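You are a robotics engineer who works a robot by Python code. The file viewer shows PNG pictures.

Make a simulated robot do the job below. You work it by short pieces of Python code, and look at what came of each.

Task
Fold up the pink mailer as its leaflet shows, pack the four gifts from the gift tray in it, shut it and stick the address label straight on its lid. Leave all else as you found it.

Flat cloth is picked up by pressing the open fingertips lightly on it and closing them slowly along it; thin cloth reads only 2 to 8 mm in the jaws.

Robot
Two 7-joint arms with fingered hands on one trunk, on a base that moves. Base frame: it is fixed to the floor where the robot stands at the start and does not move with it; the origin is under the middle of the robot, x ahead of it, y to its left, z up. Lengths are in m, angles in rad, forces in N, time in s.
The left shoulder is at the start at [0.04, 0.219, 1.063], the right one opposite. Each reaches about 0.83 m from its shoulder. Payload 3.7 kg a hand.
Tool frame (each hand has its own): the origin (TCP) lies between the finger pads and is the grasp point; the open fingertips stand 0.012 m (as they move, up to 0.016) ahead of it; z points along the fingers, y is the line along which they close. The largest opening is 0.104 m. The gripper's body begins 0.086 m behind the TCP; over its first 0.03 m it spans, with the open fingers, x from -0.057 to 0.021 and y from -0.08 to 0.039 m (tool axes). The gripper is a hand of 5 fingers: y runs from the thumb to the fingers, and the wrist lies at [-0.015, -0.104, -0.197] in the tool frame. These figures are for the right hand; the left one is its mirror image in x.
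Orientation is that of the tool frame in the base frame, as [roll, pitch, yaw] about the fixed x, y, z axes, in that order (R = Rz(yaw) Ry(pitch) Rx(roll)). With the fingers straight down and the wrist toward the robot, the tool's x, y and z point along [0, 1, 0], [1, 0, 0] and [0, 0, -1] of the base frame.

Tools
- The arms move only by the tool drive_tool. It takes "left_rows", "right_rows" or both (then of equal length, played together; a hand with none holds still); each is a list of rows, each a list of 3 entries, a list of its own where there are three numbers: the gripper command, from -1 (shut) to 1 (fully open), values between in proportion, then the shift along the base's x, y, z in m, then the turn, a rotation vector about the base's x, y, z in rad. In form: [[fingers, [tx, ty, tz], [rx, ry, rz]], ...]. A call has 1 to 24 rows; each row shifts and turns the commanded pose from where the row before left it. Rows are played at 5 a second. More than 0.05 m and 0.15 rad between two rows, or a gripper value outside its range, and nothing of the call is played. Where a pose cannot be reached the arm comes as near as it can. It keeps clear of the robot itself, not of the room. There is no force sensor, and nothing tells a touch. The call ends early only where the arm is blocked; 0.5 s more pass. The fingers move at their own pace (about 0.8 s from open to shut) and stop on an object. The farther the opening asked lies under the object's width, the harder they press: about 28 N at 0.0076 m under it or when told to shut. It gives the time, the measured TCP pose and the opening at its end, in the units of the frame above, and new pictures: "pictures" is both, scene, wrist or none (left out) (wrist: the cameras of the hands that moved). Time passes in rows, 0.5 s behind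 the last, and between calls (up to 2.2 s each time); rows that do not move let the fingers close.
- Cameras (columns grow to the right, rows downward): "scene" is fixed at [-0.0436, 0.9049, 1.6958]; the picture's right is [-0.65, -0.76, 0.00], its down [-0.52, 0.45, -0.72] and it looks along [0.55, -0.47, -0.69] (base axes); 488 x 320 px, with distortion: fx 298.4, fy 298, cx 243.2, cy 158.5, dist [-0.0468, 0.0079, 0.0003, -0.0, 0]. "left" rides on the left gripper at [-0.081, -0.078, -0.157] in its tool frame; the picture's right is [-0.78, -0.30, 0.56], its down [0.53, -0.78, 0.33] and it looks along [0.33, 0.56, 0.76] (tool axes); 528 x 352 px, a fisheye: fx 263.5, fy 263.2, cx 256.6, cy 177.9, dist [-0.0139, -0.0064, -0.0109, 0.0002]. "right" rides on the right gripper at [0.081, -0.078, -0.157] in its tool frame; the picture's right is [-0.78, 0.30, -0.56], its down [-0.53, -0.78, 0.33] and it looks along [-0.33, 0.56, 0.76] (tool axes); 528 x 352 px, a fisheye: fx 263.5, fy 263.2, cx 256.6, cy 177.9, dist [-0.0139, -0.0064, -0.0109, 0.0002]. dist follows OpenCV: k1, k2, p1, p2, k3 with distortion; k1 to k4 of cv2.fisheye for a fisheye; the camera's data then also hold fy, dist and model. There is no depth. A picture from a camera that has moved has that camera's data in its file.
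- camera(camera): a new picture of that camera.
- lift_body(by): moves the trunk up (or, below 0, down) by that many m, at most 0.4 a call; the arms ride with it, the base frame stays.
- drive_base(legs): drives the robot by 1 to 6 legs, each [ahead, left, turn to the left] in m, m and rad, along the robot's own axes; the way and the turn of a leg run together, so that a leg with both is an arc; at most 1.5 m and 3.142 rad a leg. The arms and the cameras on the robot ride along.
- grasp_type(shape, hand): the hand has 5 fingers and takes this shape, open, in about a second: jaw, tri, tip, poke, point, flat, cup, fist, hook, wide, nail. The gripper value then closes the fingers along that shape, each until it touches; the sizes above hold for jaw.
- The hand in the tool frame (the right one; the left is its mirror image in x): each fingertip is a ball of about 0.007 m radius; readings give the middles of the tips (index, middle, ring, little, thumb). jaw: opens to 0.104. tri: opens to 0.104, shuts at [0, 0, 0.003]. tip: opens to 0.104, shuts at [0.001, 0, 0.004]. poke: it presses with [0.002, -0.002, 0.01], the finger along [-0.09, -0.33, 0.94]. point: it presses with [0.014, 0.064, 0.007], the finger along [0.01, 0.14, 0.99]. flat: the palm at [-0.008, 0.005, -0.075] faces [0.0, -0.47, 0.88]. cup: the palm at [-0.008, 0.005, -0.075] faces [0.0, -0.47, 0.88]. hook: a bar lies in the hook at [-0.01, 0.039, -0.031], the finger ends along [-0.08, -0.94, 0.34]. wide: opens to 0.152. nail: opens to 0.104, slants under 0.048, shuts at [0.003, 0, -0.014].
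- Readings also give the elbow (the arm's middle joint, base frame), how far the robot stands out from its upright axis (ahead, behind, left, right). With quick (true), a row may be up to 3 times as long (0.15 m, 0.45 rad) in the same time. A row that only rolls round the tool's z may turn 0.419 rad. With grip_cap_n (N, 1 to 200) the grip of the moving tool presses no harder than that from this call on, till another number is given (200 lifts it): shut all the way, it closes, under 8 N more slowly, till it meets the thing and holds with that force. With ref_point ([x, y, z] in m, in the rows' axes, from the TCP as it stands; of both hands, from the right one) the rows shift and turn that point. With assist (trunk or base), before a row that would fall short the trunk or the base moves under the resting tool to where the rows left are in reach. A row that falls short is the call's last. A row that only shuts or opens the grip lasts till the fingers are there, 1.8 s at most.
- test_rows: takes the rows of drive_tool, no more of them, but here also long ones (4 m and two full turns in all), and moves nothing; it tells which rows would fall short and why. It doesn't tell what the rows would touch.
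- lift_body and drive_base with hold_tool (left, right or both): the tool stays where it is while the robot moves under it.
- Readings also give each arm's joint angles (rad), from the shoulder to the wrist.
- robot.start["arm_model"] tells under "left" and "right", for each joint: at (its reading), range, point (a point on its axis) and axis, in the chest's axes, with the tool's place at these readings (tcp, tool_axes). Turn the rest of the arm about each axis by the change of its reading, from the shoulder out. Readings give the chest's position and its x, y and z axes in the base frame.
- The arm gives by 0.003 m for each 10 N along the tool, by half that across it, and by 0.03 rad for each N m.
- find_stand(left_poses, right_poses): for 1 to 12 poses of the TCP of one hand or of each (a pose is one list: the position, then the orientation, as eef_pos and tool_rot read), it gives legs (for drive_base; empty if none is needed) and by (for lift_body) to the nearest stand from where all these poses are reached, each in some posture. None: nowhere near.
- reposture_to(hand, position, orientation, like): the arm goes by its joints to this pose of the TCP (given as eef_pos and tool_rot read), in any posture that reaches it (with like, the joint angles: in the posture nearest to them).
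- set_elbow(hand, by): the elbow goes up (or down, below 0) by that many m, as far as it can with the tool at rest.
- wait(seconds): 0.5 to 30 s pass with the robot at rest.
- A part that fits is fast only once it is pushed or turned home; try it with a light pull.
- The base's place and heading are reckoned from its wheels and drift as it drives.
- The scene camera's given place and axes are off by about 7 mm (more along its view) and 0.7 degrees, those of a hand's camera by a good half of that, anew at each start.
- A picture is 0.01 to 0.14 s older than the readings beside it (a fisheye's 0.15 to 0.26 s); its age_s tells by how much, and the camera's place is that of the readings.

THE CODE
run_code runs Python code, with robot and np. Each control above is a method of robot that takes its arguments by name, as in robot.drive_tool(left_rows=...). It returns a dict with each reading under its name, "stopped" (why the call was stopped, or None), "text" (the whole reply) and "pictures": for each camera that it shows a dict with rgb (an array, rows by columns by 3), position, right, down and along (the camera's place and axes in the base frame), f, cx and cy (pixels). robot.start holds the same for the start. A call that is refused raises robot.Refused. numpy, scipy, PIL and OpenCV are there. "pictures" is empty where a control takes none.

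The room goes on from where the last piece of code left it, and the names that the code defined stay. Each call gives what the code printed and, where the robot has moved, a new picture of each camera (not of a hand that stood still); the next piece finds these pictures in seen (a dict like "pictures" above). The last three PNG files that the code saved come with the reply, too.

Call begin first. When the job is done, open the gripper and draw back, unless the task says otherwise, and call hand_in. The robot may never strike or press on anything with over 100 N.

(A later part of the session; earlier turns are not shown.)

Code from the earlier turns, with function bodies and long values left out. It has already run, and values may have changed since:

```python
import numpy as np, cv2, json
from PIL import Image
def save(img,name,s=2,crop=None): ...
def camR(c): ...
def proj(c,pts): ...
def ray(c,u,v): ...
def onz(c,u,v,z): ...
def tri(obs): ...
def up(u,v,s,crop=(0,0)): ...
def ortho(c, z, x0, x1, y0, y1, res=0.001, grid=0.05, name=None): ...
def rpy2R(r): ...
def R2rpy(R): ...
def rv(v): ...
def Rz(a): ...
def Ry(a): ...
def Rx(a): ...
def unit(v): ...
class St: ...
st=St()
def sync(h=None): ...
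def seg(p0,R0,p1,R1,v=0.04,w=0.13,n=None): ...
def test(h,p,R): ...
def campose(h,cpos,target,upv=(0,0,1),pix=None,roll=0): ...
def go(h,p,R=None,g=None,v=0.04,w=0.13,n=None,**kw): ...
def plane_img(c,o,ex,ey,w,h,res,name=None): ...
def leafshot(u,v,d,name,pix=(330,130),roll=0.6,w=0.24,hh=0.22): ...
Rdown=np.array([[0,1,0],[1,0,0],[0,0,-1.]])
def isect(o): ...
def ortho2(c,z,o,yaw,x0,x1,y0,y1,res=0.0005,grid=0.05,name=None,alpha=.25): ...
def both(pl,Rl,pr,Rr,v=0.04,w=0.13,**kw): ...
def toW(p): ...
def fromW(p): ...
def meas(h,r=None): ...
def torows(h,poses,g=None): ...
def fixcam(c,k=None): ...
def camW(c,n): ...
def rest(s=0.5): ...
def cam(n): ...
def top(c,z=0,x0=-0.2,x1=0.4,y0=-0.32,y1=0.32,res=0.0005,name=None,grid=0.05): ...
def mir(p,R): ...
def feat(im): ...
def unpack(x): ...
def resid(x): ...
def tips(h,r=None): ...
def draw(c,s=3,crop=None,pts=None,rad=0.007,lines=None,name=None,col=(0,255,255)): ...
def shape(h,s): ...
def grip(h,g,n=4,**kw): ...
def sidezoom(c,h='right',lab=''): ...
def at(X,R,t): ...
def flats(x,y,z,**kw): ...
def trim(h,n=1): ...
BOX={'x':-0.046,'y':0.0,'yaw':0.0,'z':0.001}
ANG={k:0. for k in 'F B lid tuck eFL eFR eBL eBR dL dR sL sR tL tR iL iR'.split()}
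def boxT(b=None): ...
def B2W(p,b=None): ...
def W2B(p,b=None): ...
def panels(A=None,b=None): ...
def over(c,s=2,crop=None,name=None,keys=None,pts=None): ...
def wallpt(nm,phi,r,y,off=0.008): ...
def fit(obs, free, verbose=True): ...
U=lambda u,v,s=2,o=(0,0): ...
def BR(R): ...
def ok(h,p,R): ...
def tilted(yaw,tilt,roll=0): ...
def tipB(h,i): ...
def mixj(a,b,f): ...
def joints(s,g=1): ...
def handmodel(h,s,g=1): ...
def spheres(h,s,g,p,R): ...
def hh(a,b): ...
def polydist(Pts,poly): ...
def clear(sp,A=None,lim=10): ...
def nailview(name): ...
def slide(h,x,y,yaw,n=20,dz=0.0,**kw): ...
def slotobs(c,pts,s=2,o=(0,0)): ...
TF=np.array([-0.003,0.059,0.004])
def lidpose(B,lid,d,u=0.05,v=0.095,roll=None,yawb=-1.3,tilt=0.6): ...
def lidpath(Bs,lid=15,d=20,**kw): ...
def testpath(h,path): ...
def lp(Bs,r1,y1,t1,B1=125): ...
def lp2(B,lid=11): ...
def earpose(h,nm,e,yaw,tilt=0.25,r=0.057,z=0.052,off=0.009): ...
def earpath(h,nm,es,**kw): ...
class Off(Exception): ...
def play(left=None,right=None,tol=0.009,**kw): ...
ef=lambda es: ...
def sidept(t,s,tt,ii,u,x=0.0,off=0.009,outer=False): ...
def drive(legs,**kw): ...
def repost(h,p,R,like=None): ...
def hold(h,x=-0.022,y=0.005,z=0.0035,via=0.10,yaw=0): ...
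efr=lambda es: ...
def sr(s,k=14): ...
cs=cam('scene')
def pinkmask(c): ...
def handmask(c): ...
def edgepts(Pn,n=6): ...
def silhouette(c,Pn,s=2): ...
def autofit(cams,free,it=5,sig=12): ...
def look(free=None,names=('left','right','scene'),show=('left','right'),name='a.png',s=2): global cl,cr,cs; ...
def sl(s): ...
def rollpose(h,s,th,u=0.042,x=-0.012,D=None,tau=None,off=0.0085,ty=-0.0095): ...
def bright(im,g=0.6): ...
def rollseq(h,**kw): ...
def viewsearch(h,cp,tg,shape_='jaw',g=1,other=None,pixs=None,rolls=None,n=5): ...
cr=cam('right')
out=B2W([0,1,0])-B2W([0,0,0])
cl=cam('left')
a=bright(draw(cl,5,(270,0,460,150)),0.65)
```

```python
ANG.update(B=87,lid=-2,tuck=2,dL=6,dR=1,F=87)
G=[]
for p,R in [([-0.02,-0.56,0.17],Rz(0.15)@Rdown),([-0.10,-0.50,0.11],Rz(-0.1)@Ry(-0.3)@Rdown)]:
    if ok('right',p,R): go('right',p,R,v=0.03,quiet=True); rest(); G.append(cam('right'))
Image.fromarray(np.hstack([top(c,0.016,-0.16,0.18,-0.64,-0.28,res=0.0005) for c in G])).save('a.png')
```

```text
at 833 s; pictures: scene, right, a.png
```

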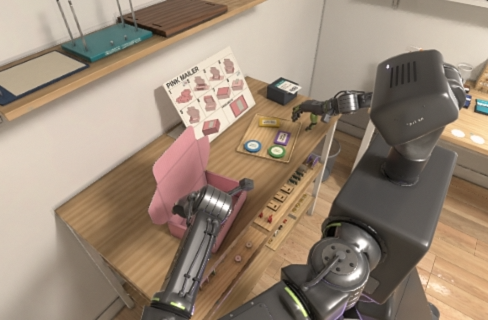

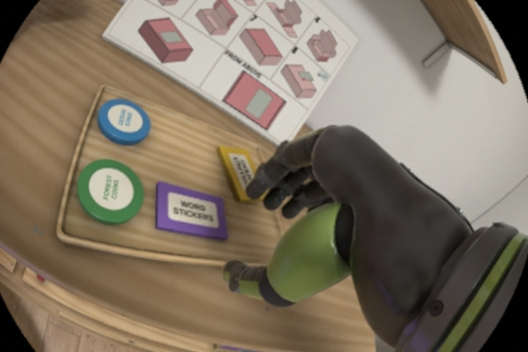

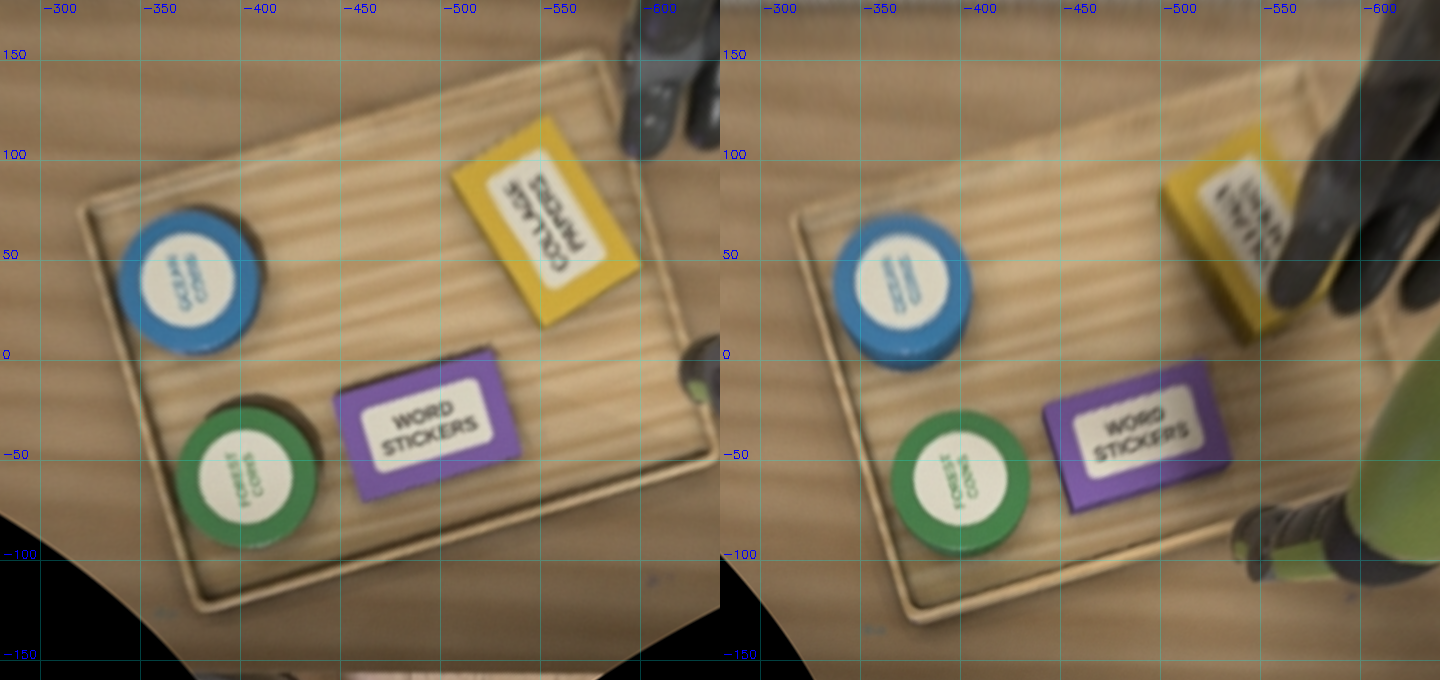

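```python
def o2w(u,v,z=0.016,x1=0.18,y1=-0.28,res=0.0005): return np.array([x1-v*res,y1-u*res,z])
def tri2(a,b,C=G,**kw): return tri([(C[0],*proj(C[0],o2w(*a,**kw))),(C[1],*proj(C[1],o2w(*b,**kw)))])
for n,a,b in [('blue',(188,280),(181,283)),('green',(246,476),(240,478)),('purple',(427,425),(418,431)),('pc',(363,502),(351,514)),('yellow',(452,177),(441,190)),('yc',(549,115),(538,128)),('rimFL',(201,608),(192,621)),('rimBL',(83,209),(75,216))]:
    print(n,tri2(a,b))
print(G[0]['position'],G[1]['position'])
Image.fromarray(np.hstack([draw(G[1],4,(40,70,300,280))])).save('a.png')
```

```text
blue (array([ 0.043 , -0.3708,  0.0112]), [0.0012904798958435733, 0.001290479895843531])
green (array([-0.0568, -0.4007,  0.0119]), [0.0010860910360212933, 0.0010860910360212157])
purple (array([-0.03  , -0.4926,  0.0083]), [0.0010473971431037852, 0.0010473971431036971])
pc (array([-0.0688, -0.4591,  0.0016]), [0.0009016652616007757, 0.0009016652616007325])
yellow (array([ 0.0992, -0.5056,  0.005 ]), [0.0008692869215591833, 0.0008692869215591461])
yc (array([ 0.1306, -0.5559,  0.0059]), [0.0006982876581138277, 0.0006982876581136941])
rimFL (array([-0.1248, -0.3737, -0.0008]), [0.000513888821395526, 0.0005138888213955566])
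rimBL (array([ 0.0808, -0.3155,  0.0083]), [0.0013709959046104146, 0.0013709959046104023])
[-0.1055 -0.4957  0.3206] [-0.2082 -0.412   0.2331]
at 833 s; pictures: a.png
```

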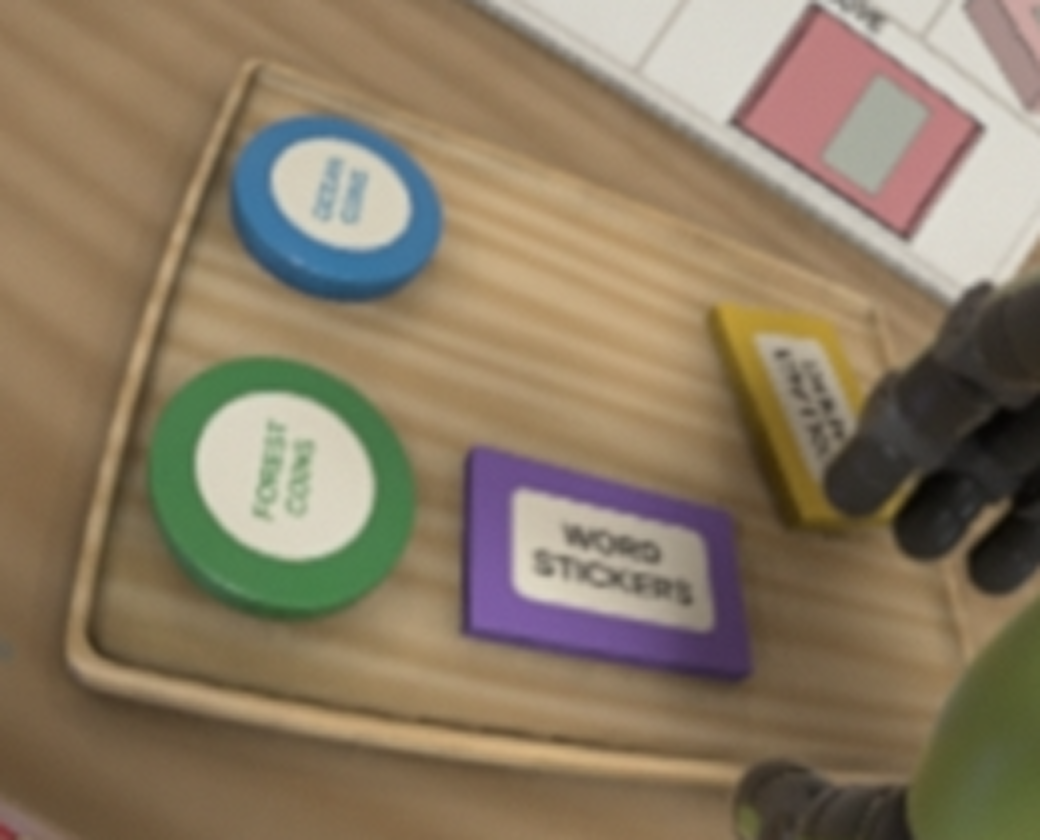

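```python
def lidframe(A=None):
    A=A or ANG; a=np.radians(A['B']); o=np.array([0.077,0,0])+0.0735*np.array([np.cos(a),0,np.sin(a)]); a+=np.radians(A['lid'])
    return o,np.array([np.cos(a),0,np.sin(a)]),np.array([-np.sin(a),0,np.cos(a)]),a
def tuckpose(phi,r=0.046,y=0.080,yawx=0.0,extra=0):
    o,d,n,a=lidframe(); o=o+d*0.15; b=a+np.radians(phi); dd=np.array([np.cos(b),0,np.sin(b)]); nn=np.array([-np.sin(b),0,np.cos(b)])
    X=o+dd*r-nn*0.001+[0,y,0]
    b+=np.radians(extra); dd=np.array([np.cos(b),0,np.sin(b)]); nn=np.array([-np.sin(b),0,np.cos(b)])
    zt=np.array([0,-1.,0]); yt=-nn; zt=rv(nn*yawx)@zt; R=Rz(BOX['yaw'])@np.array([np.cross(yt,zt),yt,zt]).T
    return B2W(X),R
go('right',[-0.12,-0.3,0.19],Rz(0.4)@Rdown,v=0.03,quiet=True)
go('left',[-0.14,0.22,0.22],Rz(-0.8)@Rdown,v=0.025,quiet=True); rest()
look(['x','y','yaw','B','lid'])
RHo=tilted(0,-0.07); spR=spheres('right','jaw',1,at(B2W([-0.022,-0.028,0.008]),RHo,TF),RHo)
for ph_ in (0,30,60,90,115):
    p,R=tuckpose(ph_); sp=spheres('left','jaw',-1,p,R); print(ph_,clear(sp,dict(ANG,tuck=ph_),lim=12),hh(sp,spR)[0],(p+R@[0.015,-0.104,-0.197]).round(2))
out=B2W([0,1,0])-B2W([0,0,0]); outR=-out
p,R=tuckpose(0); print(clear(spheres('left','jaw',-0.3,p,R)))
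print(testpath('left',[(p+out*0.13,R),(p,R)]+[tuckpose(a) for a in range(10,121,10)]))
```

```text
{'x': -37.3, 'y': -9.2, 'yaw': 12.6, 'B': 87.1, 'lid': 0.3} n [113, 77, 122] med 0.63
0 {'lid': (3.7, 'l3'), 'dL': (10.0, 'l3'), 'tuck': (-1.0, 't3')} 193.3 [-0.11  0.26  0.26]
30 {'lid': (3.7, 'l3'), 'tuck': (-1.0, 't3')} 180.0 [-0.12  0.26  0.2 ]
60 {'lid': (3.7, 'l3'), 'dL': (7.8, 'palm'), 'tuck': (-1.0, 't3')} 162.4 [-0.09  0.26  0.15]
90 {'lid': (3.7, 'l3'), 'dL': (3.5, 'palm'), 'tuck': (-1.0, 't3')} 158.0 [-0.05  0.27  0.12]
115 {'lid': (3.7, 'l3'), 'dL': (0.7, 'palm'), 'tuck': (-1.0, 't3')} 148.8 [-0.    0.28  0.12]
{}
every row is in reach
at 838 s; pictures: scene, right, left, a.png
```

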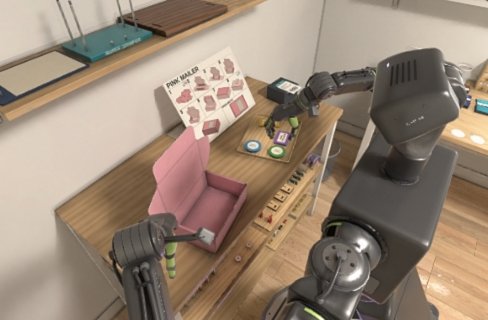

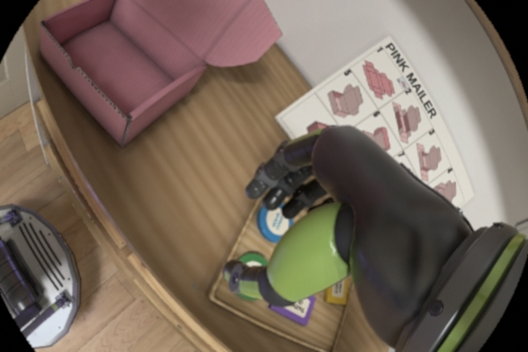

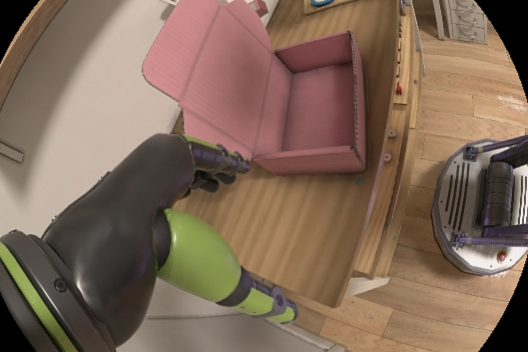

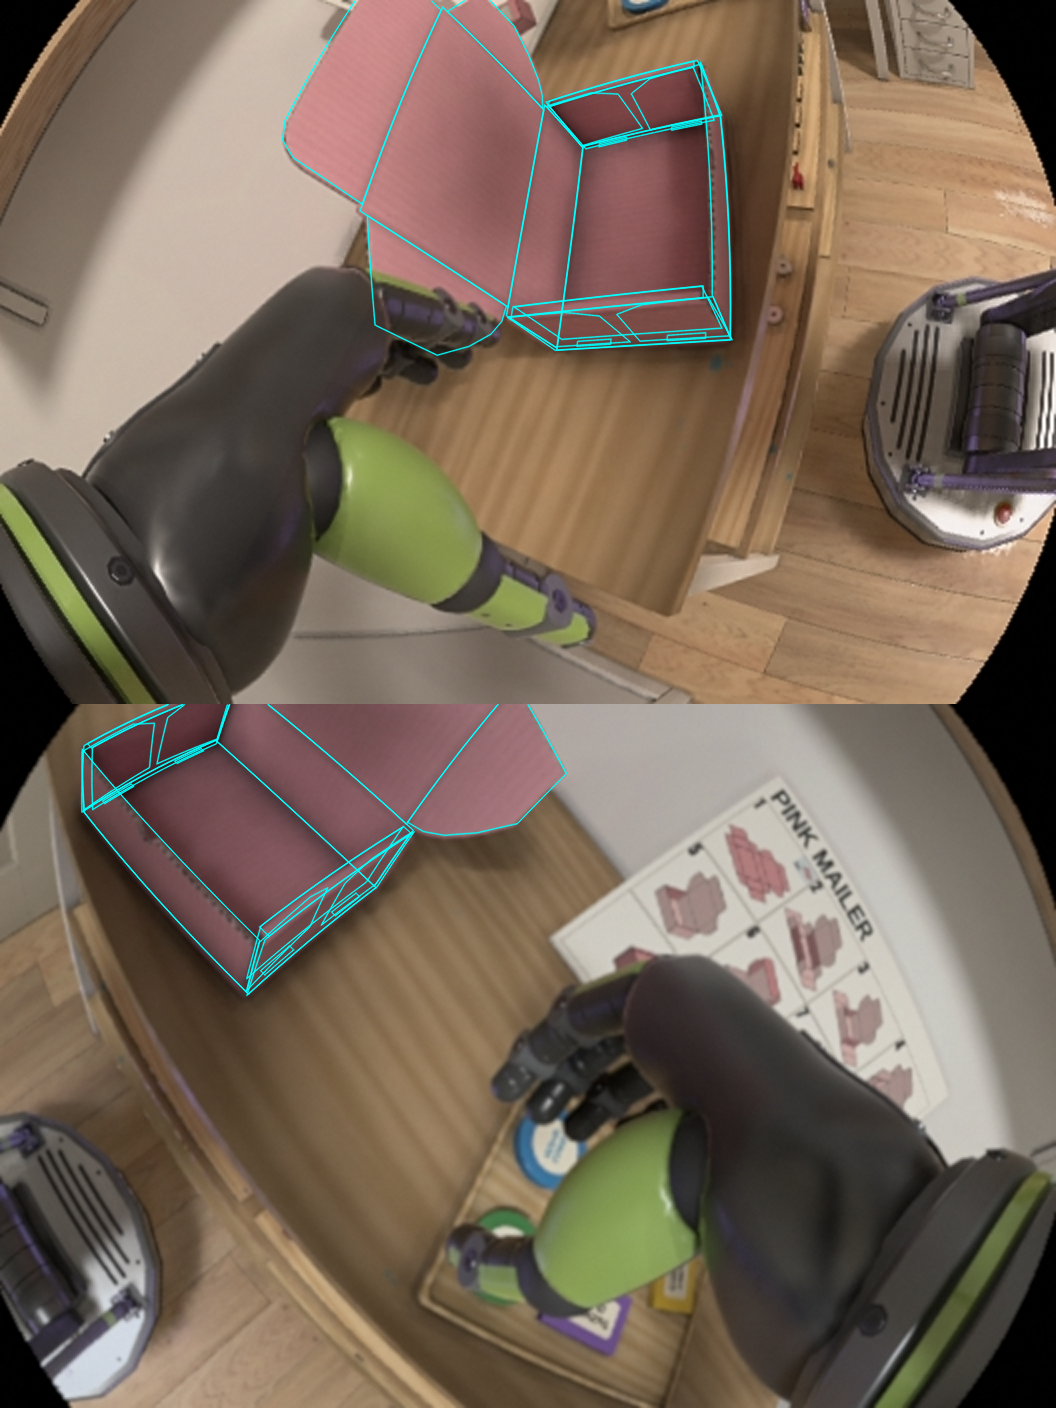

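```python
def tuck2(phi,r=0.040,vt=0.026,y=0.084,D=None,lift=0):
    o,d,n,a=lidframe(); o=o+d*0.15; b=a+np.radians(phi); dd=np.array([np.cos(b),0,np.sin(b)]); nn=np.array([-np.sin(b),0,np.cos(b)])
    I=o+dd*r-nn*0.0085+[0,y,0]; T=o-d*vt+n*(0.0085+lift)+[0,y,0]
    v=I-T; L=np.linalg.norm(v); Dn=np.sqrt(L*L-0.006**2)
    if D is None: D=Dn
    ang=np.arctan2(v[2],v[0])-np.arctan2(0.006,Dn); yt=np.array([np.cos(ang),0,np.sin(ang)]); zt=np.array([0,-1.,0])
    R=Rz(BOX['yaw'])@Rz(np.radians(np.interp(phi,[0,100],[6,22])))@np.array([np.cross(yt,zt),yt,zt]).T
    return at(B2W(I),R,[-0.006,D/2,0.003]),R,(D-0.015)/0.052-1
for ph_ in (-8,0,25,50,75,90,106,112):
    p,R,g=tuck2(ph_); sp=spheres('left','jaw',g,p,R); print(ph_,round(g,2),clear(sp,dict(ANG,tuck=max(ph_,0)),lim=8),hh(sp,spR)[0],(p+R@[0.015,-0.104,-0.197]).round(2))
p,R,g=tuck2(0)
print(testpath('left',[(p+out*0.13,R),(p,R)]+[tuck2(a)[:2] for a in range(10,111,10)]))
```

```text
-8 0.02 {'lid': (0.6, 't3'), 'dL': (-4.4, 't1'), 'tuck': (3.8, 'i2')} 168.2 [-0.06  0.27  0.13]
0 0.02 {'lid': (0.6, 't3'), 'dL': (-4.1, 't1'), 'tuck': (-1.8, 'i2')} 168.5 [-0.05  0.27  0.13]
25 -0.03 {'lid': (0.6, 't3'), 'dL': (1.7, 't1'), 'tuck': (-2.3, 'i2')} 164.4 [-0.05  0.28  0.13]
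50 -0.13 {'lid': (0.9, 't3'), 'dL': (4.1, 't2'), 'tuck': (-1.7, 'i2')} 168.4 [-0.05  0.28  0.13]
75 -0.28 {'lid': (1.7, 't3'), 'dL': (4.6, 't2'), 'tuck': (0.2, 'i3')} 173.3 [-0.05  0.29  0.13]
90 -0.4 {'lid': (2.2, 't3'), 'dL': (4.4, 't3'), 'tuck': (0.1, 'i3')} 166.7 [-0.05  0.3   0.14]
106 -0.53 {'lid': (2.5, 't3'), 'dL': (4.1, 't3'), 'tuck': (0.0, 'i3')} 157.7 [-0.04  0.3   0.15]
112 -0.59 {'lid': (2.5, 't3'), 'dL': (3.8, 't3'), 'tuck': (-0.0, 'i3')} 155.7 [-0.04  0.31  0.15]
left hand would fall short: row 1, 2, 3, 4, 5, 6, 7, 8, 9, 10, 11, 12, 13 (row 1: joint 5 at its end (1 is at the shoulder); short by 0.077 m and 0.855 rad; another posture of the arm reaches the last pose; with assist the robot looks for a place from which th
at 838 s; pictures: scene
```

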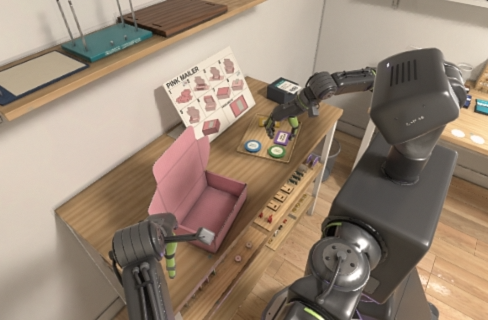

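```python
print(st.last['left_joint angles'])
p,R,g=tuck2(0)
tail=[(p+out*0.11,R),(p,R)]+[tuck2(a)[:2] for a in range(15,111,15)]
for a in (0,30,50):
    p0,R0=tuckpose(a); print(a,testpath('left',[(p+out*0.13,R0)]+tail))
R0=tilted(-1.3,0.6); print(testpath('left',[(p+out*0.13,R0)]+tail))
```

```text
[1.532, 1.595, -1.255, 2.154, 1.866, -1.168, -0.222]
0 every row is in reach
30 every row is in reach
50 left hand would fall short: row 1, 2, 3, 4, 5, 6, 7, 8, 9, 10 (row 1: joint 5 at its end (1 is at the shoulder); short by 0.074 m and 0.82 rad; another posture of the arm reaches the last pose; with assist the robot looks for a place from which the rows are in
every row is in reach
at 838 s; pictures: scene
```

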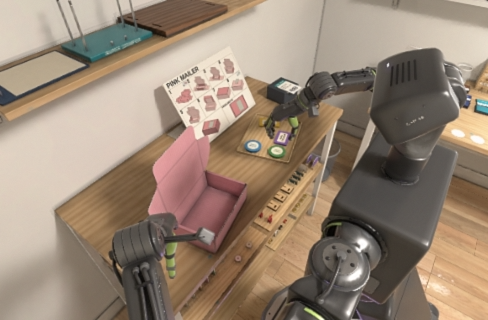

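```python
grip('right',1,4); hold('right',y=-0.028,via=0.11)
grip('left',0.02,5)
p,R,g=tuck2(0); Rin=rv(out*0.42)@R
print(clear(spheres('left','jaw',g,p,Rin)),clear(spheres('left','jaw',g,p+out*0.06,Rin)))
go('left',p+out*0.14,tuckpose(15)[1],v=0.025,w=0.1,quiet=True); go('left',p+out*0.11,Rin,v=0.02,w=0.1,quiet=True); print(trim('left'))
look(['lid','tuck','dL'],show=('left','right'))
```

```text
right at [-0.1104 -0.0505  0.0179] err [0.0359 0.6126 5.2832] rot err 0.019 open 0.1019
[-0.5 -0.2 -1.5] [10.9805 12.6481 14.3693 34.9437 18.9421]
{'dL': (8.3, 't1')} {'dL': (9.2, 't3')}
[-2.4 -0.5  0.9]
{'lid': 0.9, 'tuck': -2.2, 'dL': 8.0} n [88, 51, 141] med 0.86
at 861 s; pictures: scene, right, left, a.png
```

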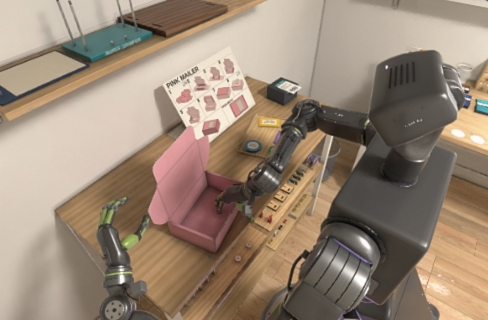

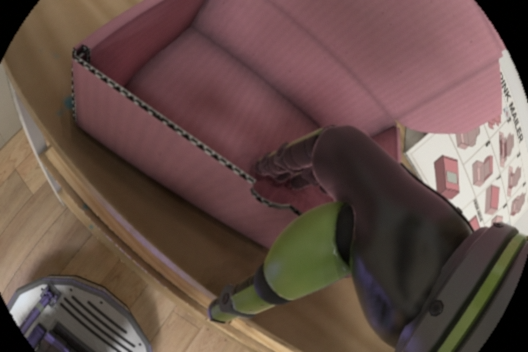

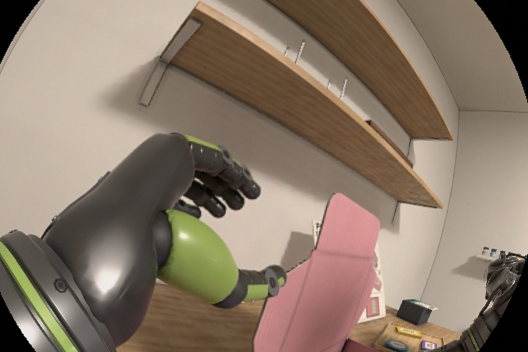

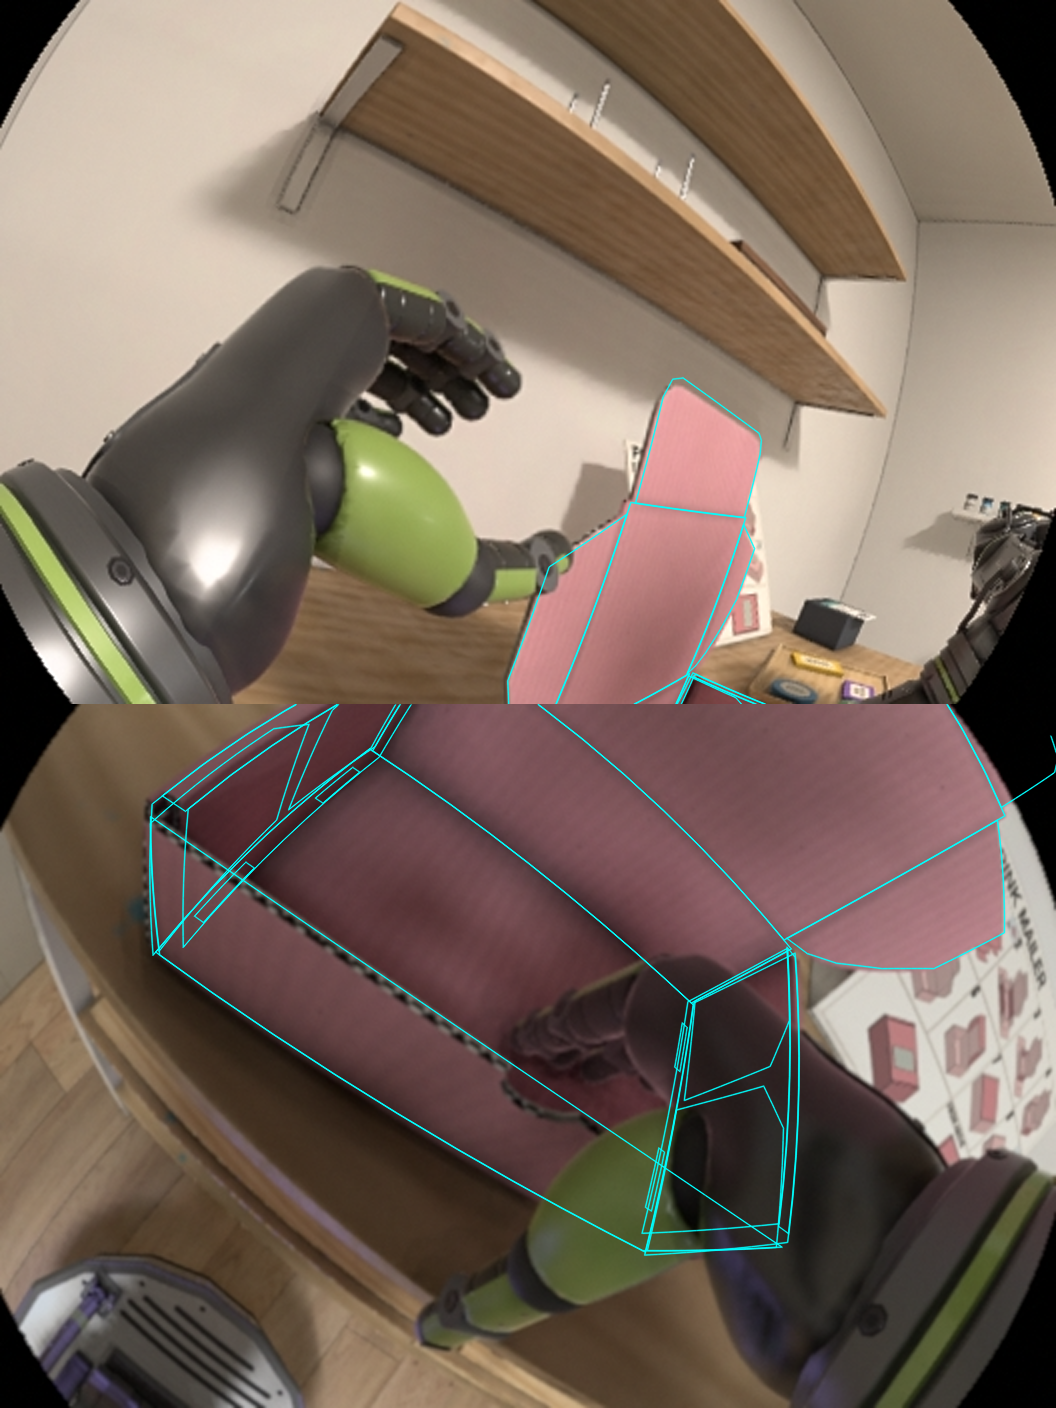

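```python
ANG.update(tuck=-1,lid=0.8,dL=7)
p,R,g=tuck2(0); Rin=rv(out*0.42)@R
go('left',p,Rin,v=0.012,quiet=True); go('left',p,R,w=0.07,quiet=True)
def tuckseq(phis,D):
    s=[]
    for f in phis:
        Dn=(tuck2(f)[2]+1)*0.052+0.015
        if Dn<D-0.0017: D-=0.0034
        s.append(tuck2(f,D=D))
    return s,D
Dt=(0.02+1)*0.052+0.015
s_,Dt=tuckseq(np.arange(3,61,3),Dt); play(left=s_,grip_cap_n=20); rest()
ANG['tuck']=60; look(['lid','tuck','dL'],names=('left','scene'),show=('left','scene'))
```

```text
left at [0.0055 0.0951 0.229 ] err [-4.1322  1.1841  2.8014] rot err 0.010 open 0.0396
{'lid': 8.6, 'tuck': 29.1, 'dL': 10.2} n [77, 104] med 1.01
Traceback (most recent call last):
  File "code102", line 14, in <module>
    ANG['tuck']=60; look(['lid','tuck','dL'],names=('left','scene'),show=('left','scene'))
                    ~~~~^^^^^^^^^^^^^^^^^^^^^^^^^^^^^^^^^^^^^^^^^^^^^^^^^^^^^^^^^^^^^^^^^^
  File "code75", line 62, in look
    if show: Image.fromarray(np.vstack([over(C[n],s) for n in show])).save(name)
                             ~~~~~~~~~^^^^^^^^^^^^^^^^^^^^^^^^^^^^^^
ValueError: all the input array dimensions except for the concatenation axis must match exactly, but along dimension 1, the array at index 0 has size 1056 and the array at index 1 has size 976
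at 869 s; pictures: scene, left
```

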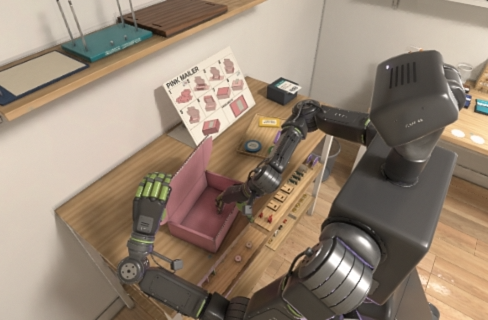

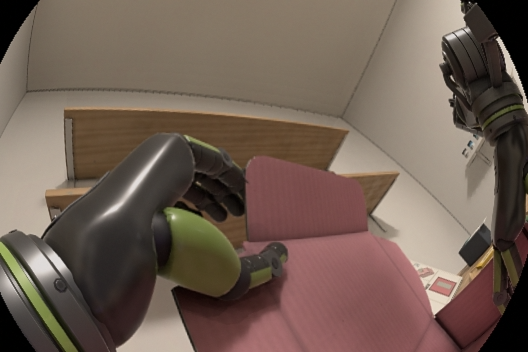

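```python
def look(free=None,names=('left','right','scene'),show=('left','right'),name='a.png',s=2):
    global cl,cr,cs
    cl,cr,cs=cam('left'),cam('right'),cam('scene'); C={'left':cl,'right':cr,'scene':cs}
    if free: autofit([C[n] for n in names],free)
    if show:
        ims=[over(C[n],s) if n!='scene' else over(C[n],2*s,(60,90,324,280)) for n in show]
        Image.fromarray(np.vstack(ims)).save(name)
print(st.last['left_fingertips'],st.grip['left'],Dt); print(tipB('left',0),tipB('left',4)); o,d,n,a=lidframe(); print('crease',(o+d*0.15)*1000)
over(cl,4,(150,120,420,340),name='a.png',pts=tips('left')[[0,4]]); over(cs,7,(110,110,270,260),name='b.png',pts=tips('left')[[0,4]]);
```

```text
[[-0.0036, 0.0294, 0.0042], [0.0113, 0.0278, 0.0037], [0.0269, 0.03, -0.0003], [0.0425, 0.0316, -0.0117], [-0.0082, -0.0206, 0.0013]] -0.17615384615384633 0.05783999999999999
[ 55.4  85.6 255.8] [ 61.8  90.2 206.1]
crease [ 65.7112   0.     222.6627]
at 869 s; pictures: a.png, b.png
```

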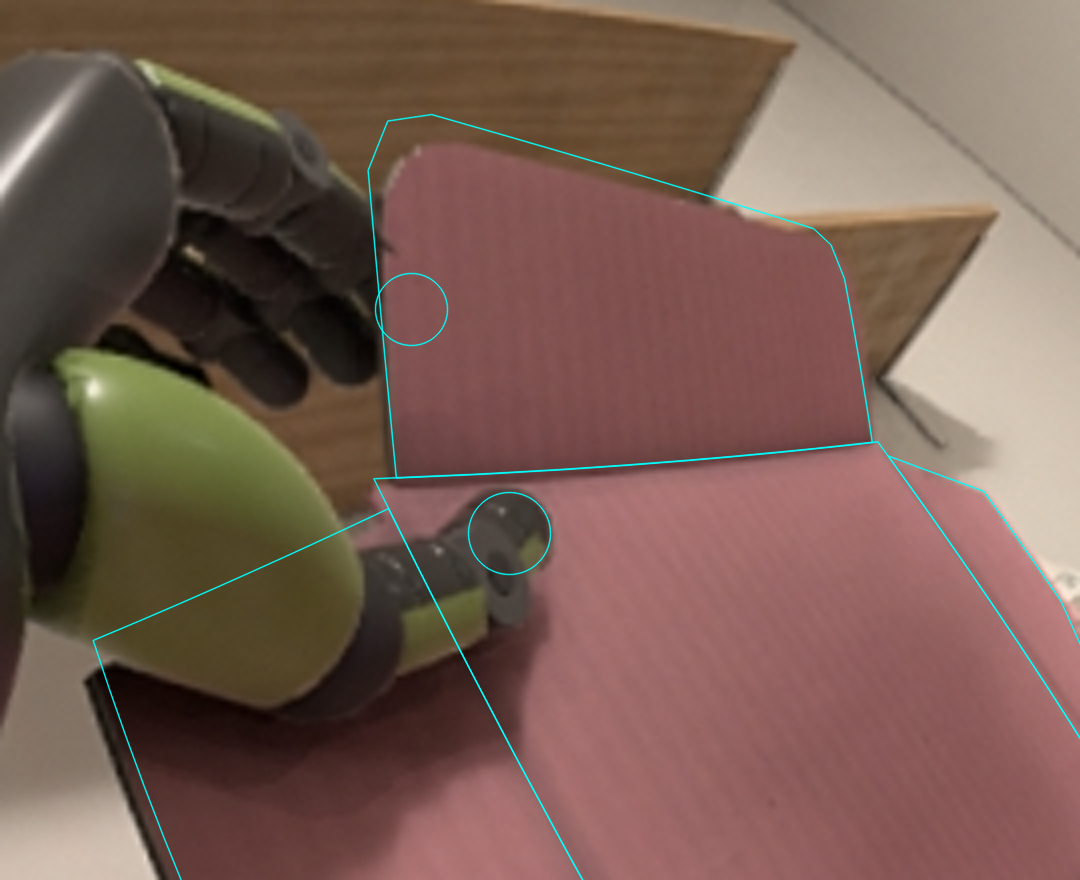

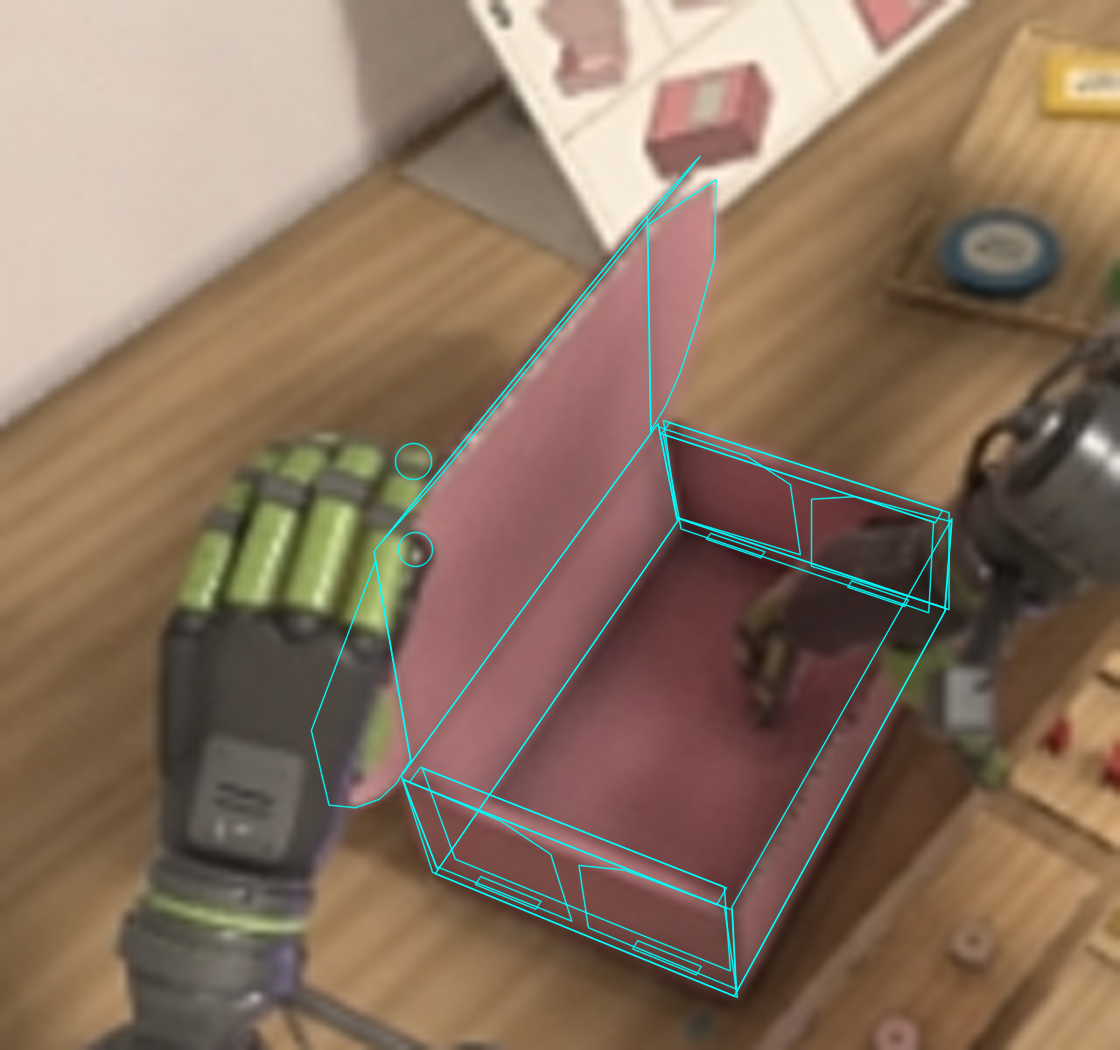

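```python
def withang(fn,**kw):
    old=dict(ANG); ANG.update(kw); r=fn(); ANG.update(old); return r
s_,Dt=withang(lambda:tuckseq(np.arange(63,91,3),Dt),lid=0.8,B=87.1); play(left=s_); rest()
print(st.last['left_fingertips'][0],st.last['left_fingertips'][4],st.grip['left'],Dt); print(tipB('left',0),tipB('left',4))
ANG.update(tuck=75,lid=4); look(['lid','tuck'],names=('left','scene'),show=('left','scene'))
```

```text
left at [-0.0015  0.0959  0.222 ] err [-4.749   0.6323  4.4697] rot err 0.010 open 0.0329
[-0.0044, 0.0269, 0.0037] [-0.0047, -0.0151, 0.0011] -0.37230769230769245 0.04763999999999999
[ 42.2  84.6 241.3] [ 62.3  94.9 205.8]
{'lid': 3.4, 'tuck': 72.7} n [83, 89] med 1.36
at 872 s; pictures: scene, left, a.png
```

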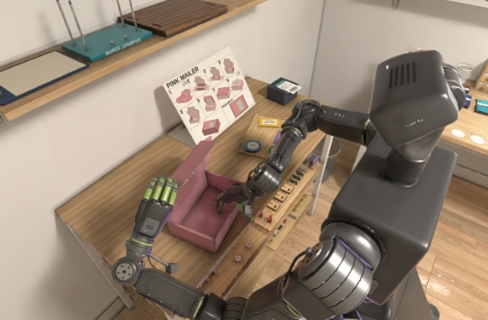

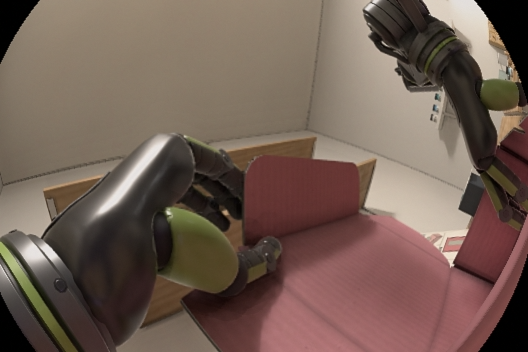

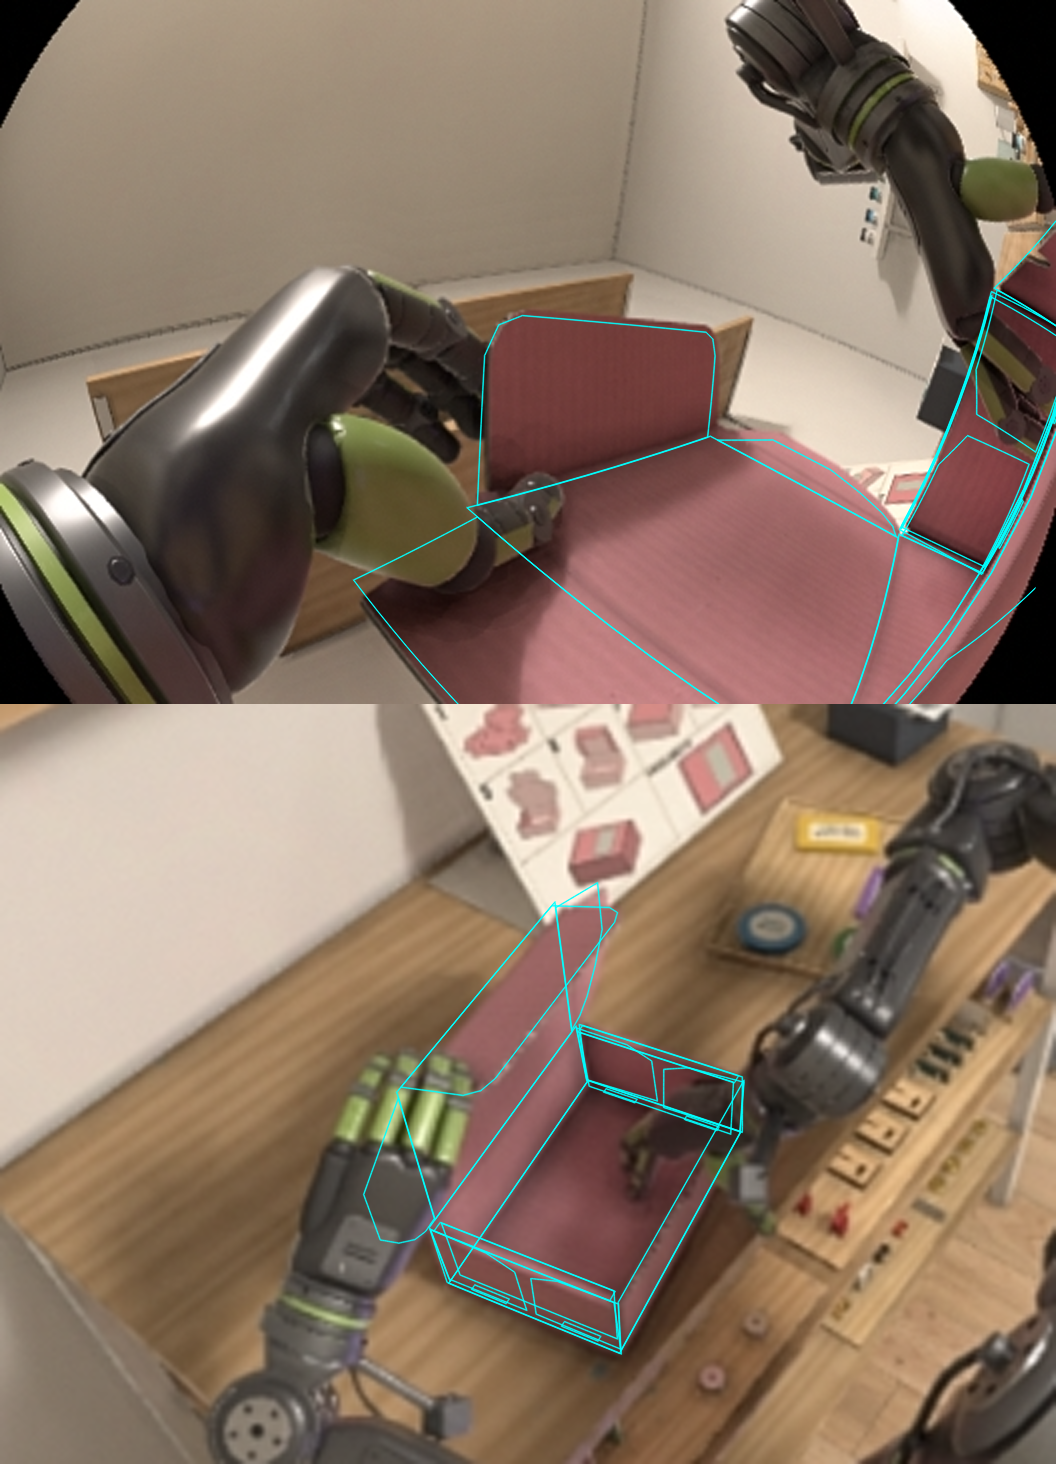

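```python
s_,Dt=withang(lambda:tuckseq(np.arange(93,112,3),Dt),lid=0.8,B=87.1)
fw=B2W([-1,0,0])-B2W([0,0,0])
play(left=[(q[0]+(fw*0.004+[0,0,-0.003])*(i+1)/len(s_),q[1],q[2]) for i,q in enumerate(s_)],tol=0.012); rest()
print(st.last['left_fingertips'][0],st.last['left_fingertips'][4],st.grip['left'],Dt); print(tipB('left',0),tipB('left',4))
ANG.update(tuck=95,lid=5); look(['lid','tuck'],names=('left','scene'),show=('left','scene'))
```

```text
left at [-0.0054  0.0952  0.2145] err [-3.3975  0.7165  6.4579] rot err 0.011 open 0.0216
[-0.0071, 0.0178, 0.0036] [0.0001, -0.0204, 0.0026] -0.5684615384615387 0.03743999999999999
[ 39.3  83.7 218.2] [ 69.5  97.  197.7]
{'lid': 3.3, 'tuck': 106.4} n [99, 76] med 1.41
at 875 s; pictures: scene, left, a.png
```

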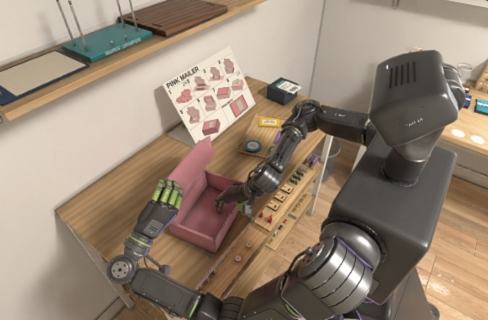

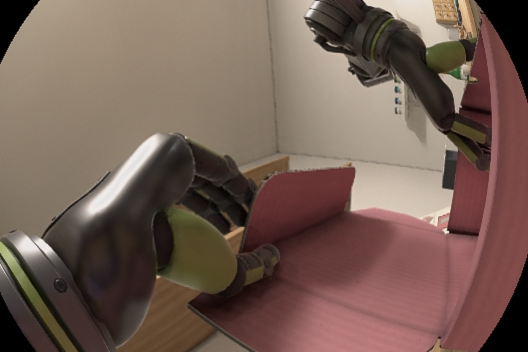

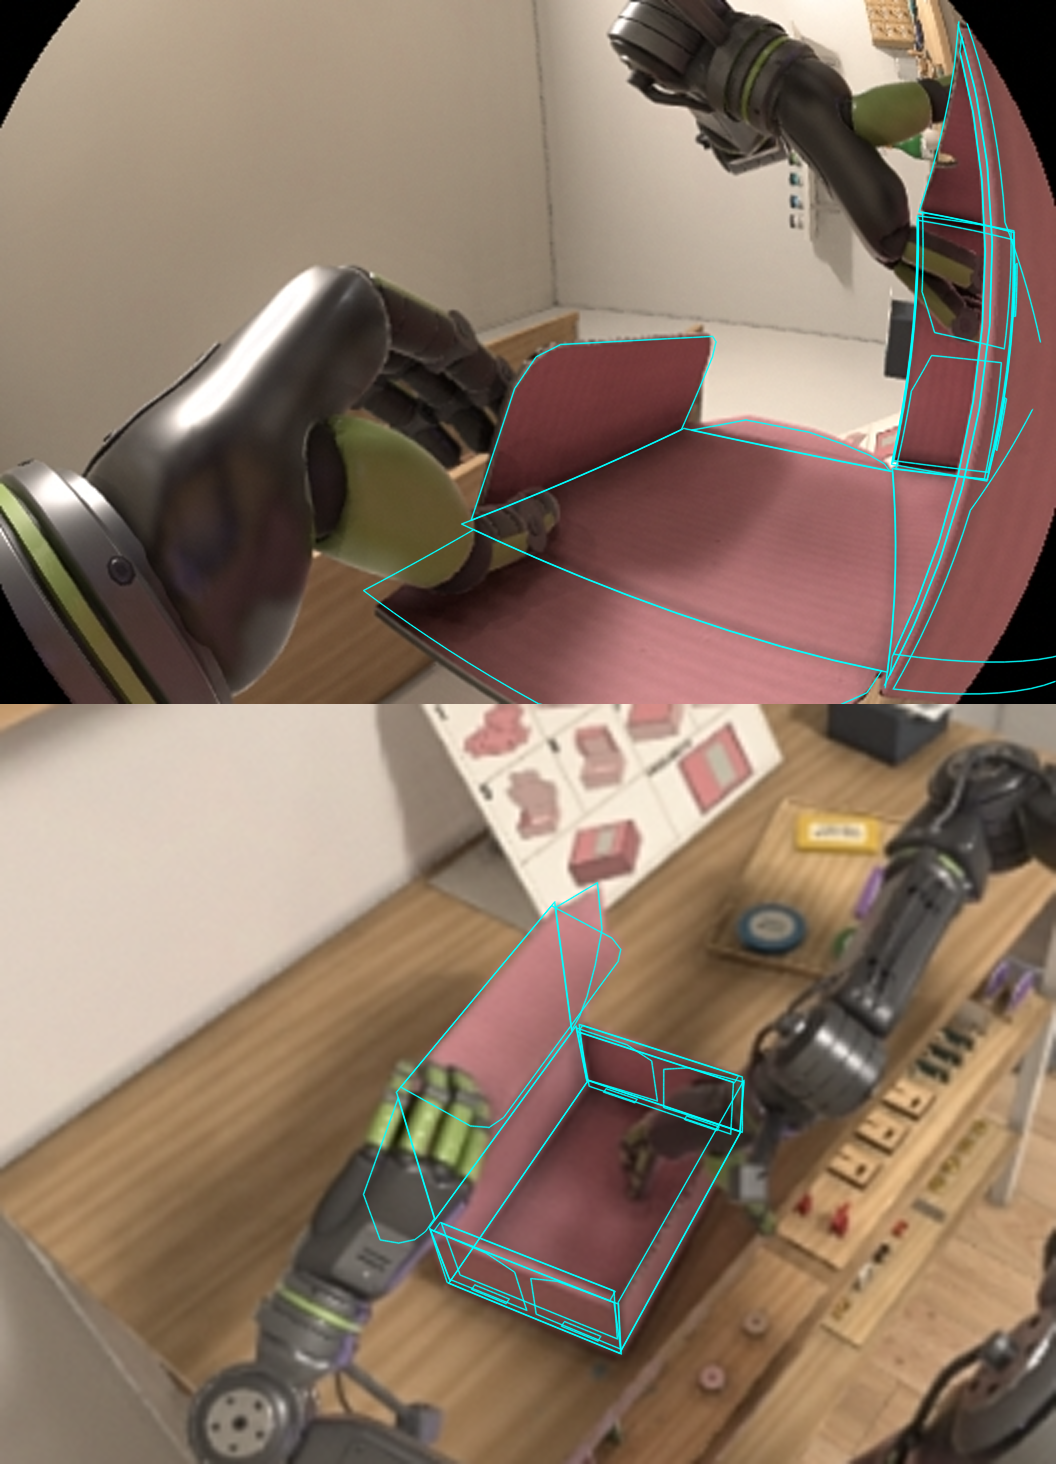

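```python
import inspect
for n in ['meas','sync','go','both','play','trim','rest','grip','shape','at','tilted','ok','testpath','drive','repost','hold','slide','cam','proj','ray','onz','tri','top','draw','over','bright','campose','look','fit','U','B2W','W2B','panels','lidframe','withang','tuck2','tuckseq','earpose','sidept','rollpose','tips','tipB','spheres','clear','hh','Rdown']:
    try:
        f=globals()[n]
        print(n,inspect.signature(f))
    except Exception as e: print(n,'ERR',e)
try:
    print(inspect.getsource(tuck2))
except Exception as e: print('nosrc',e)
print(BOX,ANG)
print(meas('left'),meas('right'),st.grip)
```

```text
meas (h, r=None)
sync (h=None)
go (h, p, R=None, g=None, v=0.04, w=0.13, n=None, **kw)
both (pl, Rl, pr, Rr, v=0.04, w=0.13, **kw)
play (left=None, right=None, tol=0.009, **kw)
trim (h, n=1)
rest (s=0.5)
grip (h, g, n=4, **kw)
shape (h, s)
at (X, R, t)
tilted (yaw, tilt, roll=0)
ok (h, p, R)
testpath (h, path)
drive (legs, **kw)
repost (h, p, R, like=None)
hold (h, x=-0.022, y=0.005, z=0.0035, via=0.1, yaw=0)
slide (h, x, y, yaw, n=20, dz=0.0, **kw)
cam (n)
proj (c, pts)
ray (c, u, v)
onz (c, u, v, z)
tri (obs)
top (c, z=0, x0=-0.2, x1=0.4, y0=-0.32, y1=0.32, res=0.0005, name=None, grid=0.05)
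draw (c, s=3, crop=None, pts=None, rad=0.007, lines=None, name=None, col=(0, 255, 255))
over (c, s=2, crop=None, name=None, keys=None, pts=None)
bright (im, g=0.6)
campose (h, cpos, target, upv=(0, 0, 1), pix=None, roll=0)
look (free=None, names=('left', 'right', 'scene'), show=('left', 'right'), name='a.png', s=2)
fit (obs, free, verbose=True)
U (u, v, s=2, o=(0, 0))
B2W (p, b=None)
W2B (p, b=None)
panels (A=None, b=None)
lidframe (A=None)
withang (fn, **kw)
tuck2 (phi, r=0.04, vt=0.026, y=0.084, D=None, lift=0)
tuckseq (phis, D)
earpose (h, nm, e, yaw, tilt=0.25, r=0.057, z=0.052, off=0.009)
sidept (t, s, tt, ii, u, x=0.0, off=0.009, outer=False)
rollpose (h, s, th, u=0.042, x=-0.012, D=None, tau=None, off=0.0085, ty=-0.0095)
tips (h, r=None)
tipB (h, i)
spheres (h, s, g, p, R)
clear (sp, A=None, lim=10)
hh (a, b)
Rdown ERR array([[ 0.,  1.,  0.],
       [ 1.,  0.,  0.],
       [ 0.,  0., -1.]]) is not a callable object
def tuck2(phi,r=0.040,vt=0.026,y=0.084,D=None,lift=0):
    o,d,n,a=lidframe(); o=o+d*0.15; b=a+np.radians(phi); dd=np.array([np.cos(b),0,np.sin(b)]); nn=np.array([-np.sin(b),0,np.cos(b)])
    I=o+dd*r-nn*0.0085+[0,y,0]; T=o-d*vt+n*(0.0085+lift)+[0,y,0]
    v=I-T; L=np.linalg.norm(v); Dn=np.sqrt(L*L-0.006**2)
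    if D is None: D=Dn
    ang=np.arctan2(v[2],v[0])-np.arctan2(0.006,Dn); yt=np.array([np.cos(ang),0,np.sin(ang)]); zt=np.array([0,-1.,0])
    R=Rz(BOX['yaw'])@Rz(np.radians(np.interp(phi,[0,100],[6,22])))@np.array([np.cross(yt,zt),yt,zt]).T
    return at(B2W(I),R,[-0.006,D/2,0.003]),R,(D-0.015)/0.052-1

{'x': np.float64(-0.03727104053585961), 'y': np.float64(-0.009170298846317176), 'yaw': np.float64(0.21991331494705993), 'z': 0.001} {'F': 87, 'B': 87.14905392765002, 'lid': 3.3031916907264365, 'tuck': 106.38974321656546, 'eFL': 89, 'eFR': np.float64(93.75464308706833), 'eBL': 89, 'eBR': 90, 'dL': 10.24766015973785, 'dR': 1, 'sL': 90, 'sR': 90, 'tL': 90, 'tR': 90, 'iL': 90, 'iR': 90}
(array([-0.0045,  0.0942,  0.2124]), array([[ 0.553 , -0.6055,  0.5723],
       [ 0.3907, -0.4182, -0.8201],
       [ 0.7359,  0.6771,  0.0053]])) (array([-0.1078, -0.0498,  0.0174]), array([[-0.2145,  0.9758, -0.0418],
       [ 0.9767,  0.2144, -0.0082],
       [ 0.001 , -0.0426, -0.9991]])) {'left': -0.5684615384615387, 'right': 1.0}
at 875 s; pictures: none, as the robot has not moved
```

```python
look(show=('left','right','scene'))
```

```text
at 875 s; pictures: none, as the robot has not moved
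```

View a.png

```text
The path a.png is not an absolute path, it should start with `/`. Maybe you meant /a.png?
```

```python
import os; print(os.getcwd()); Image.open('a.png').save('b.png')
```

```text
/workdir/runs/start0
at 875 s; pictures: none, as the robot has not moved
```

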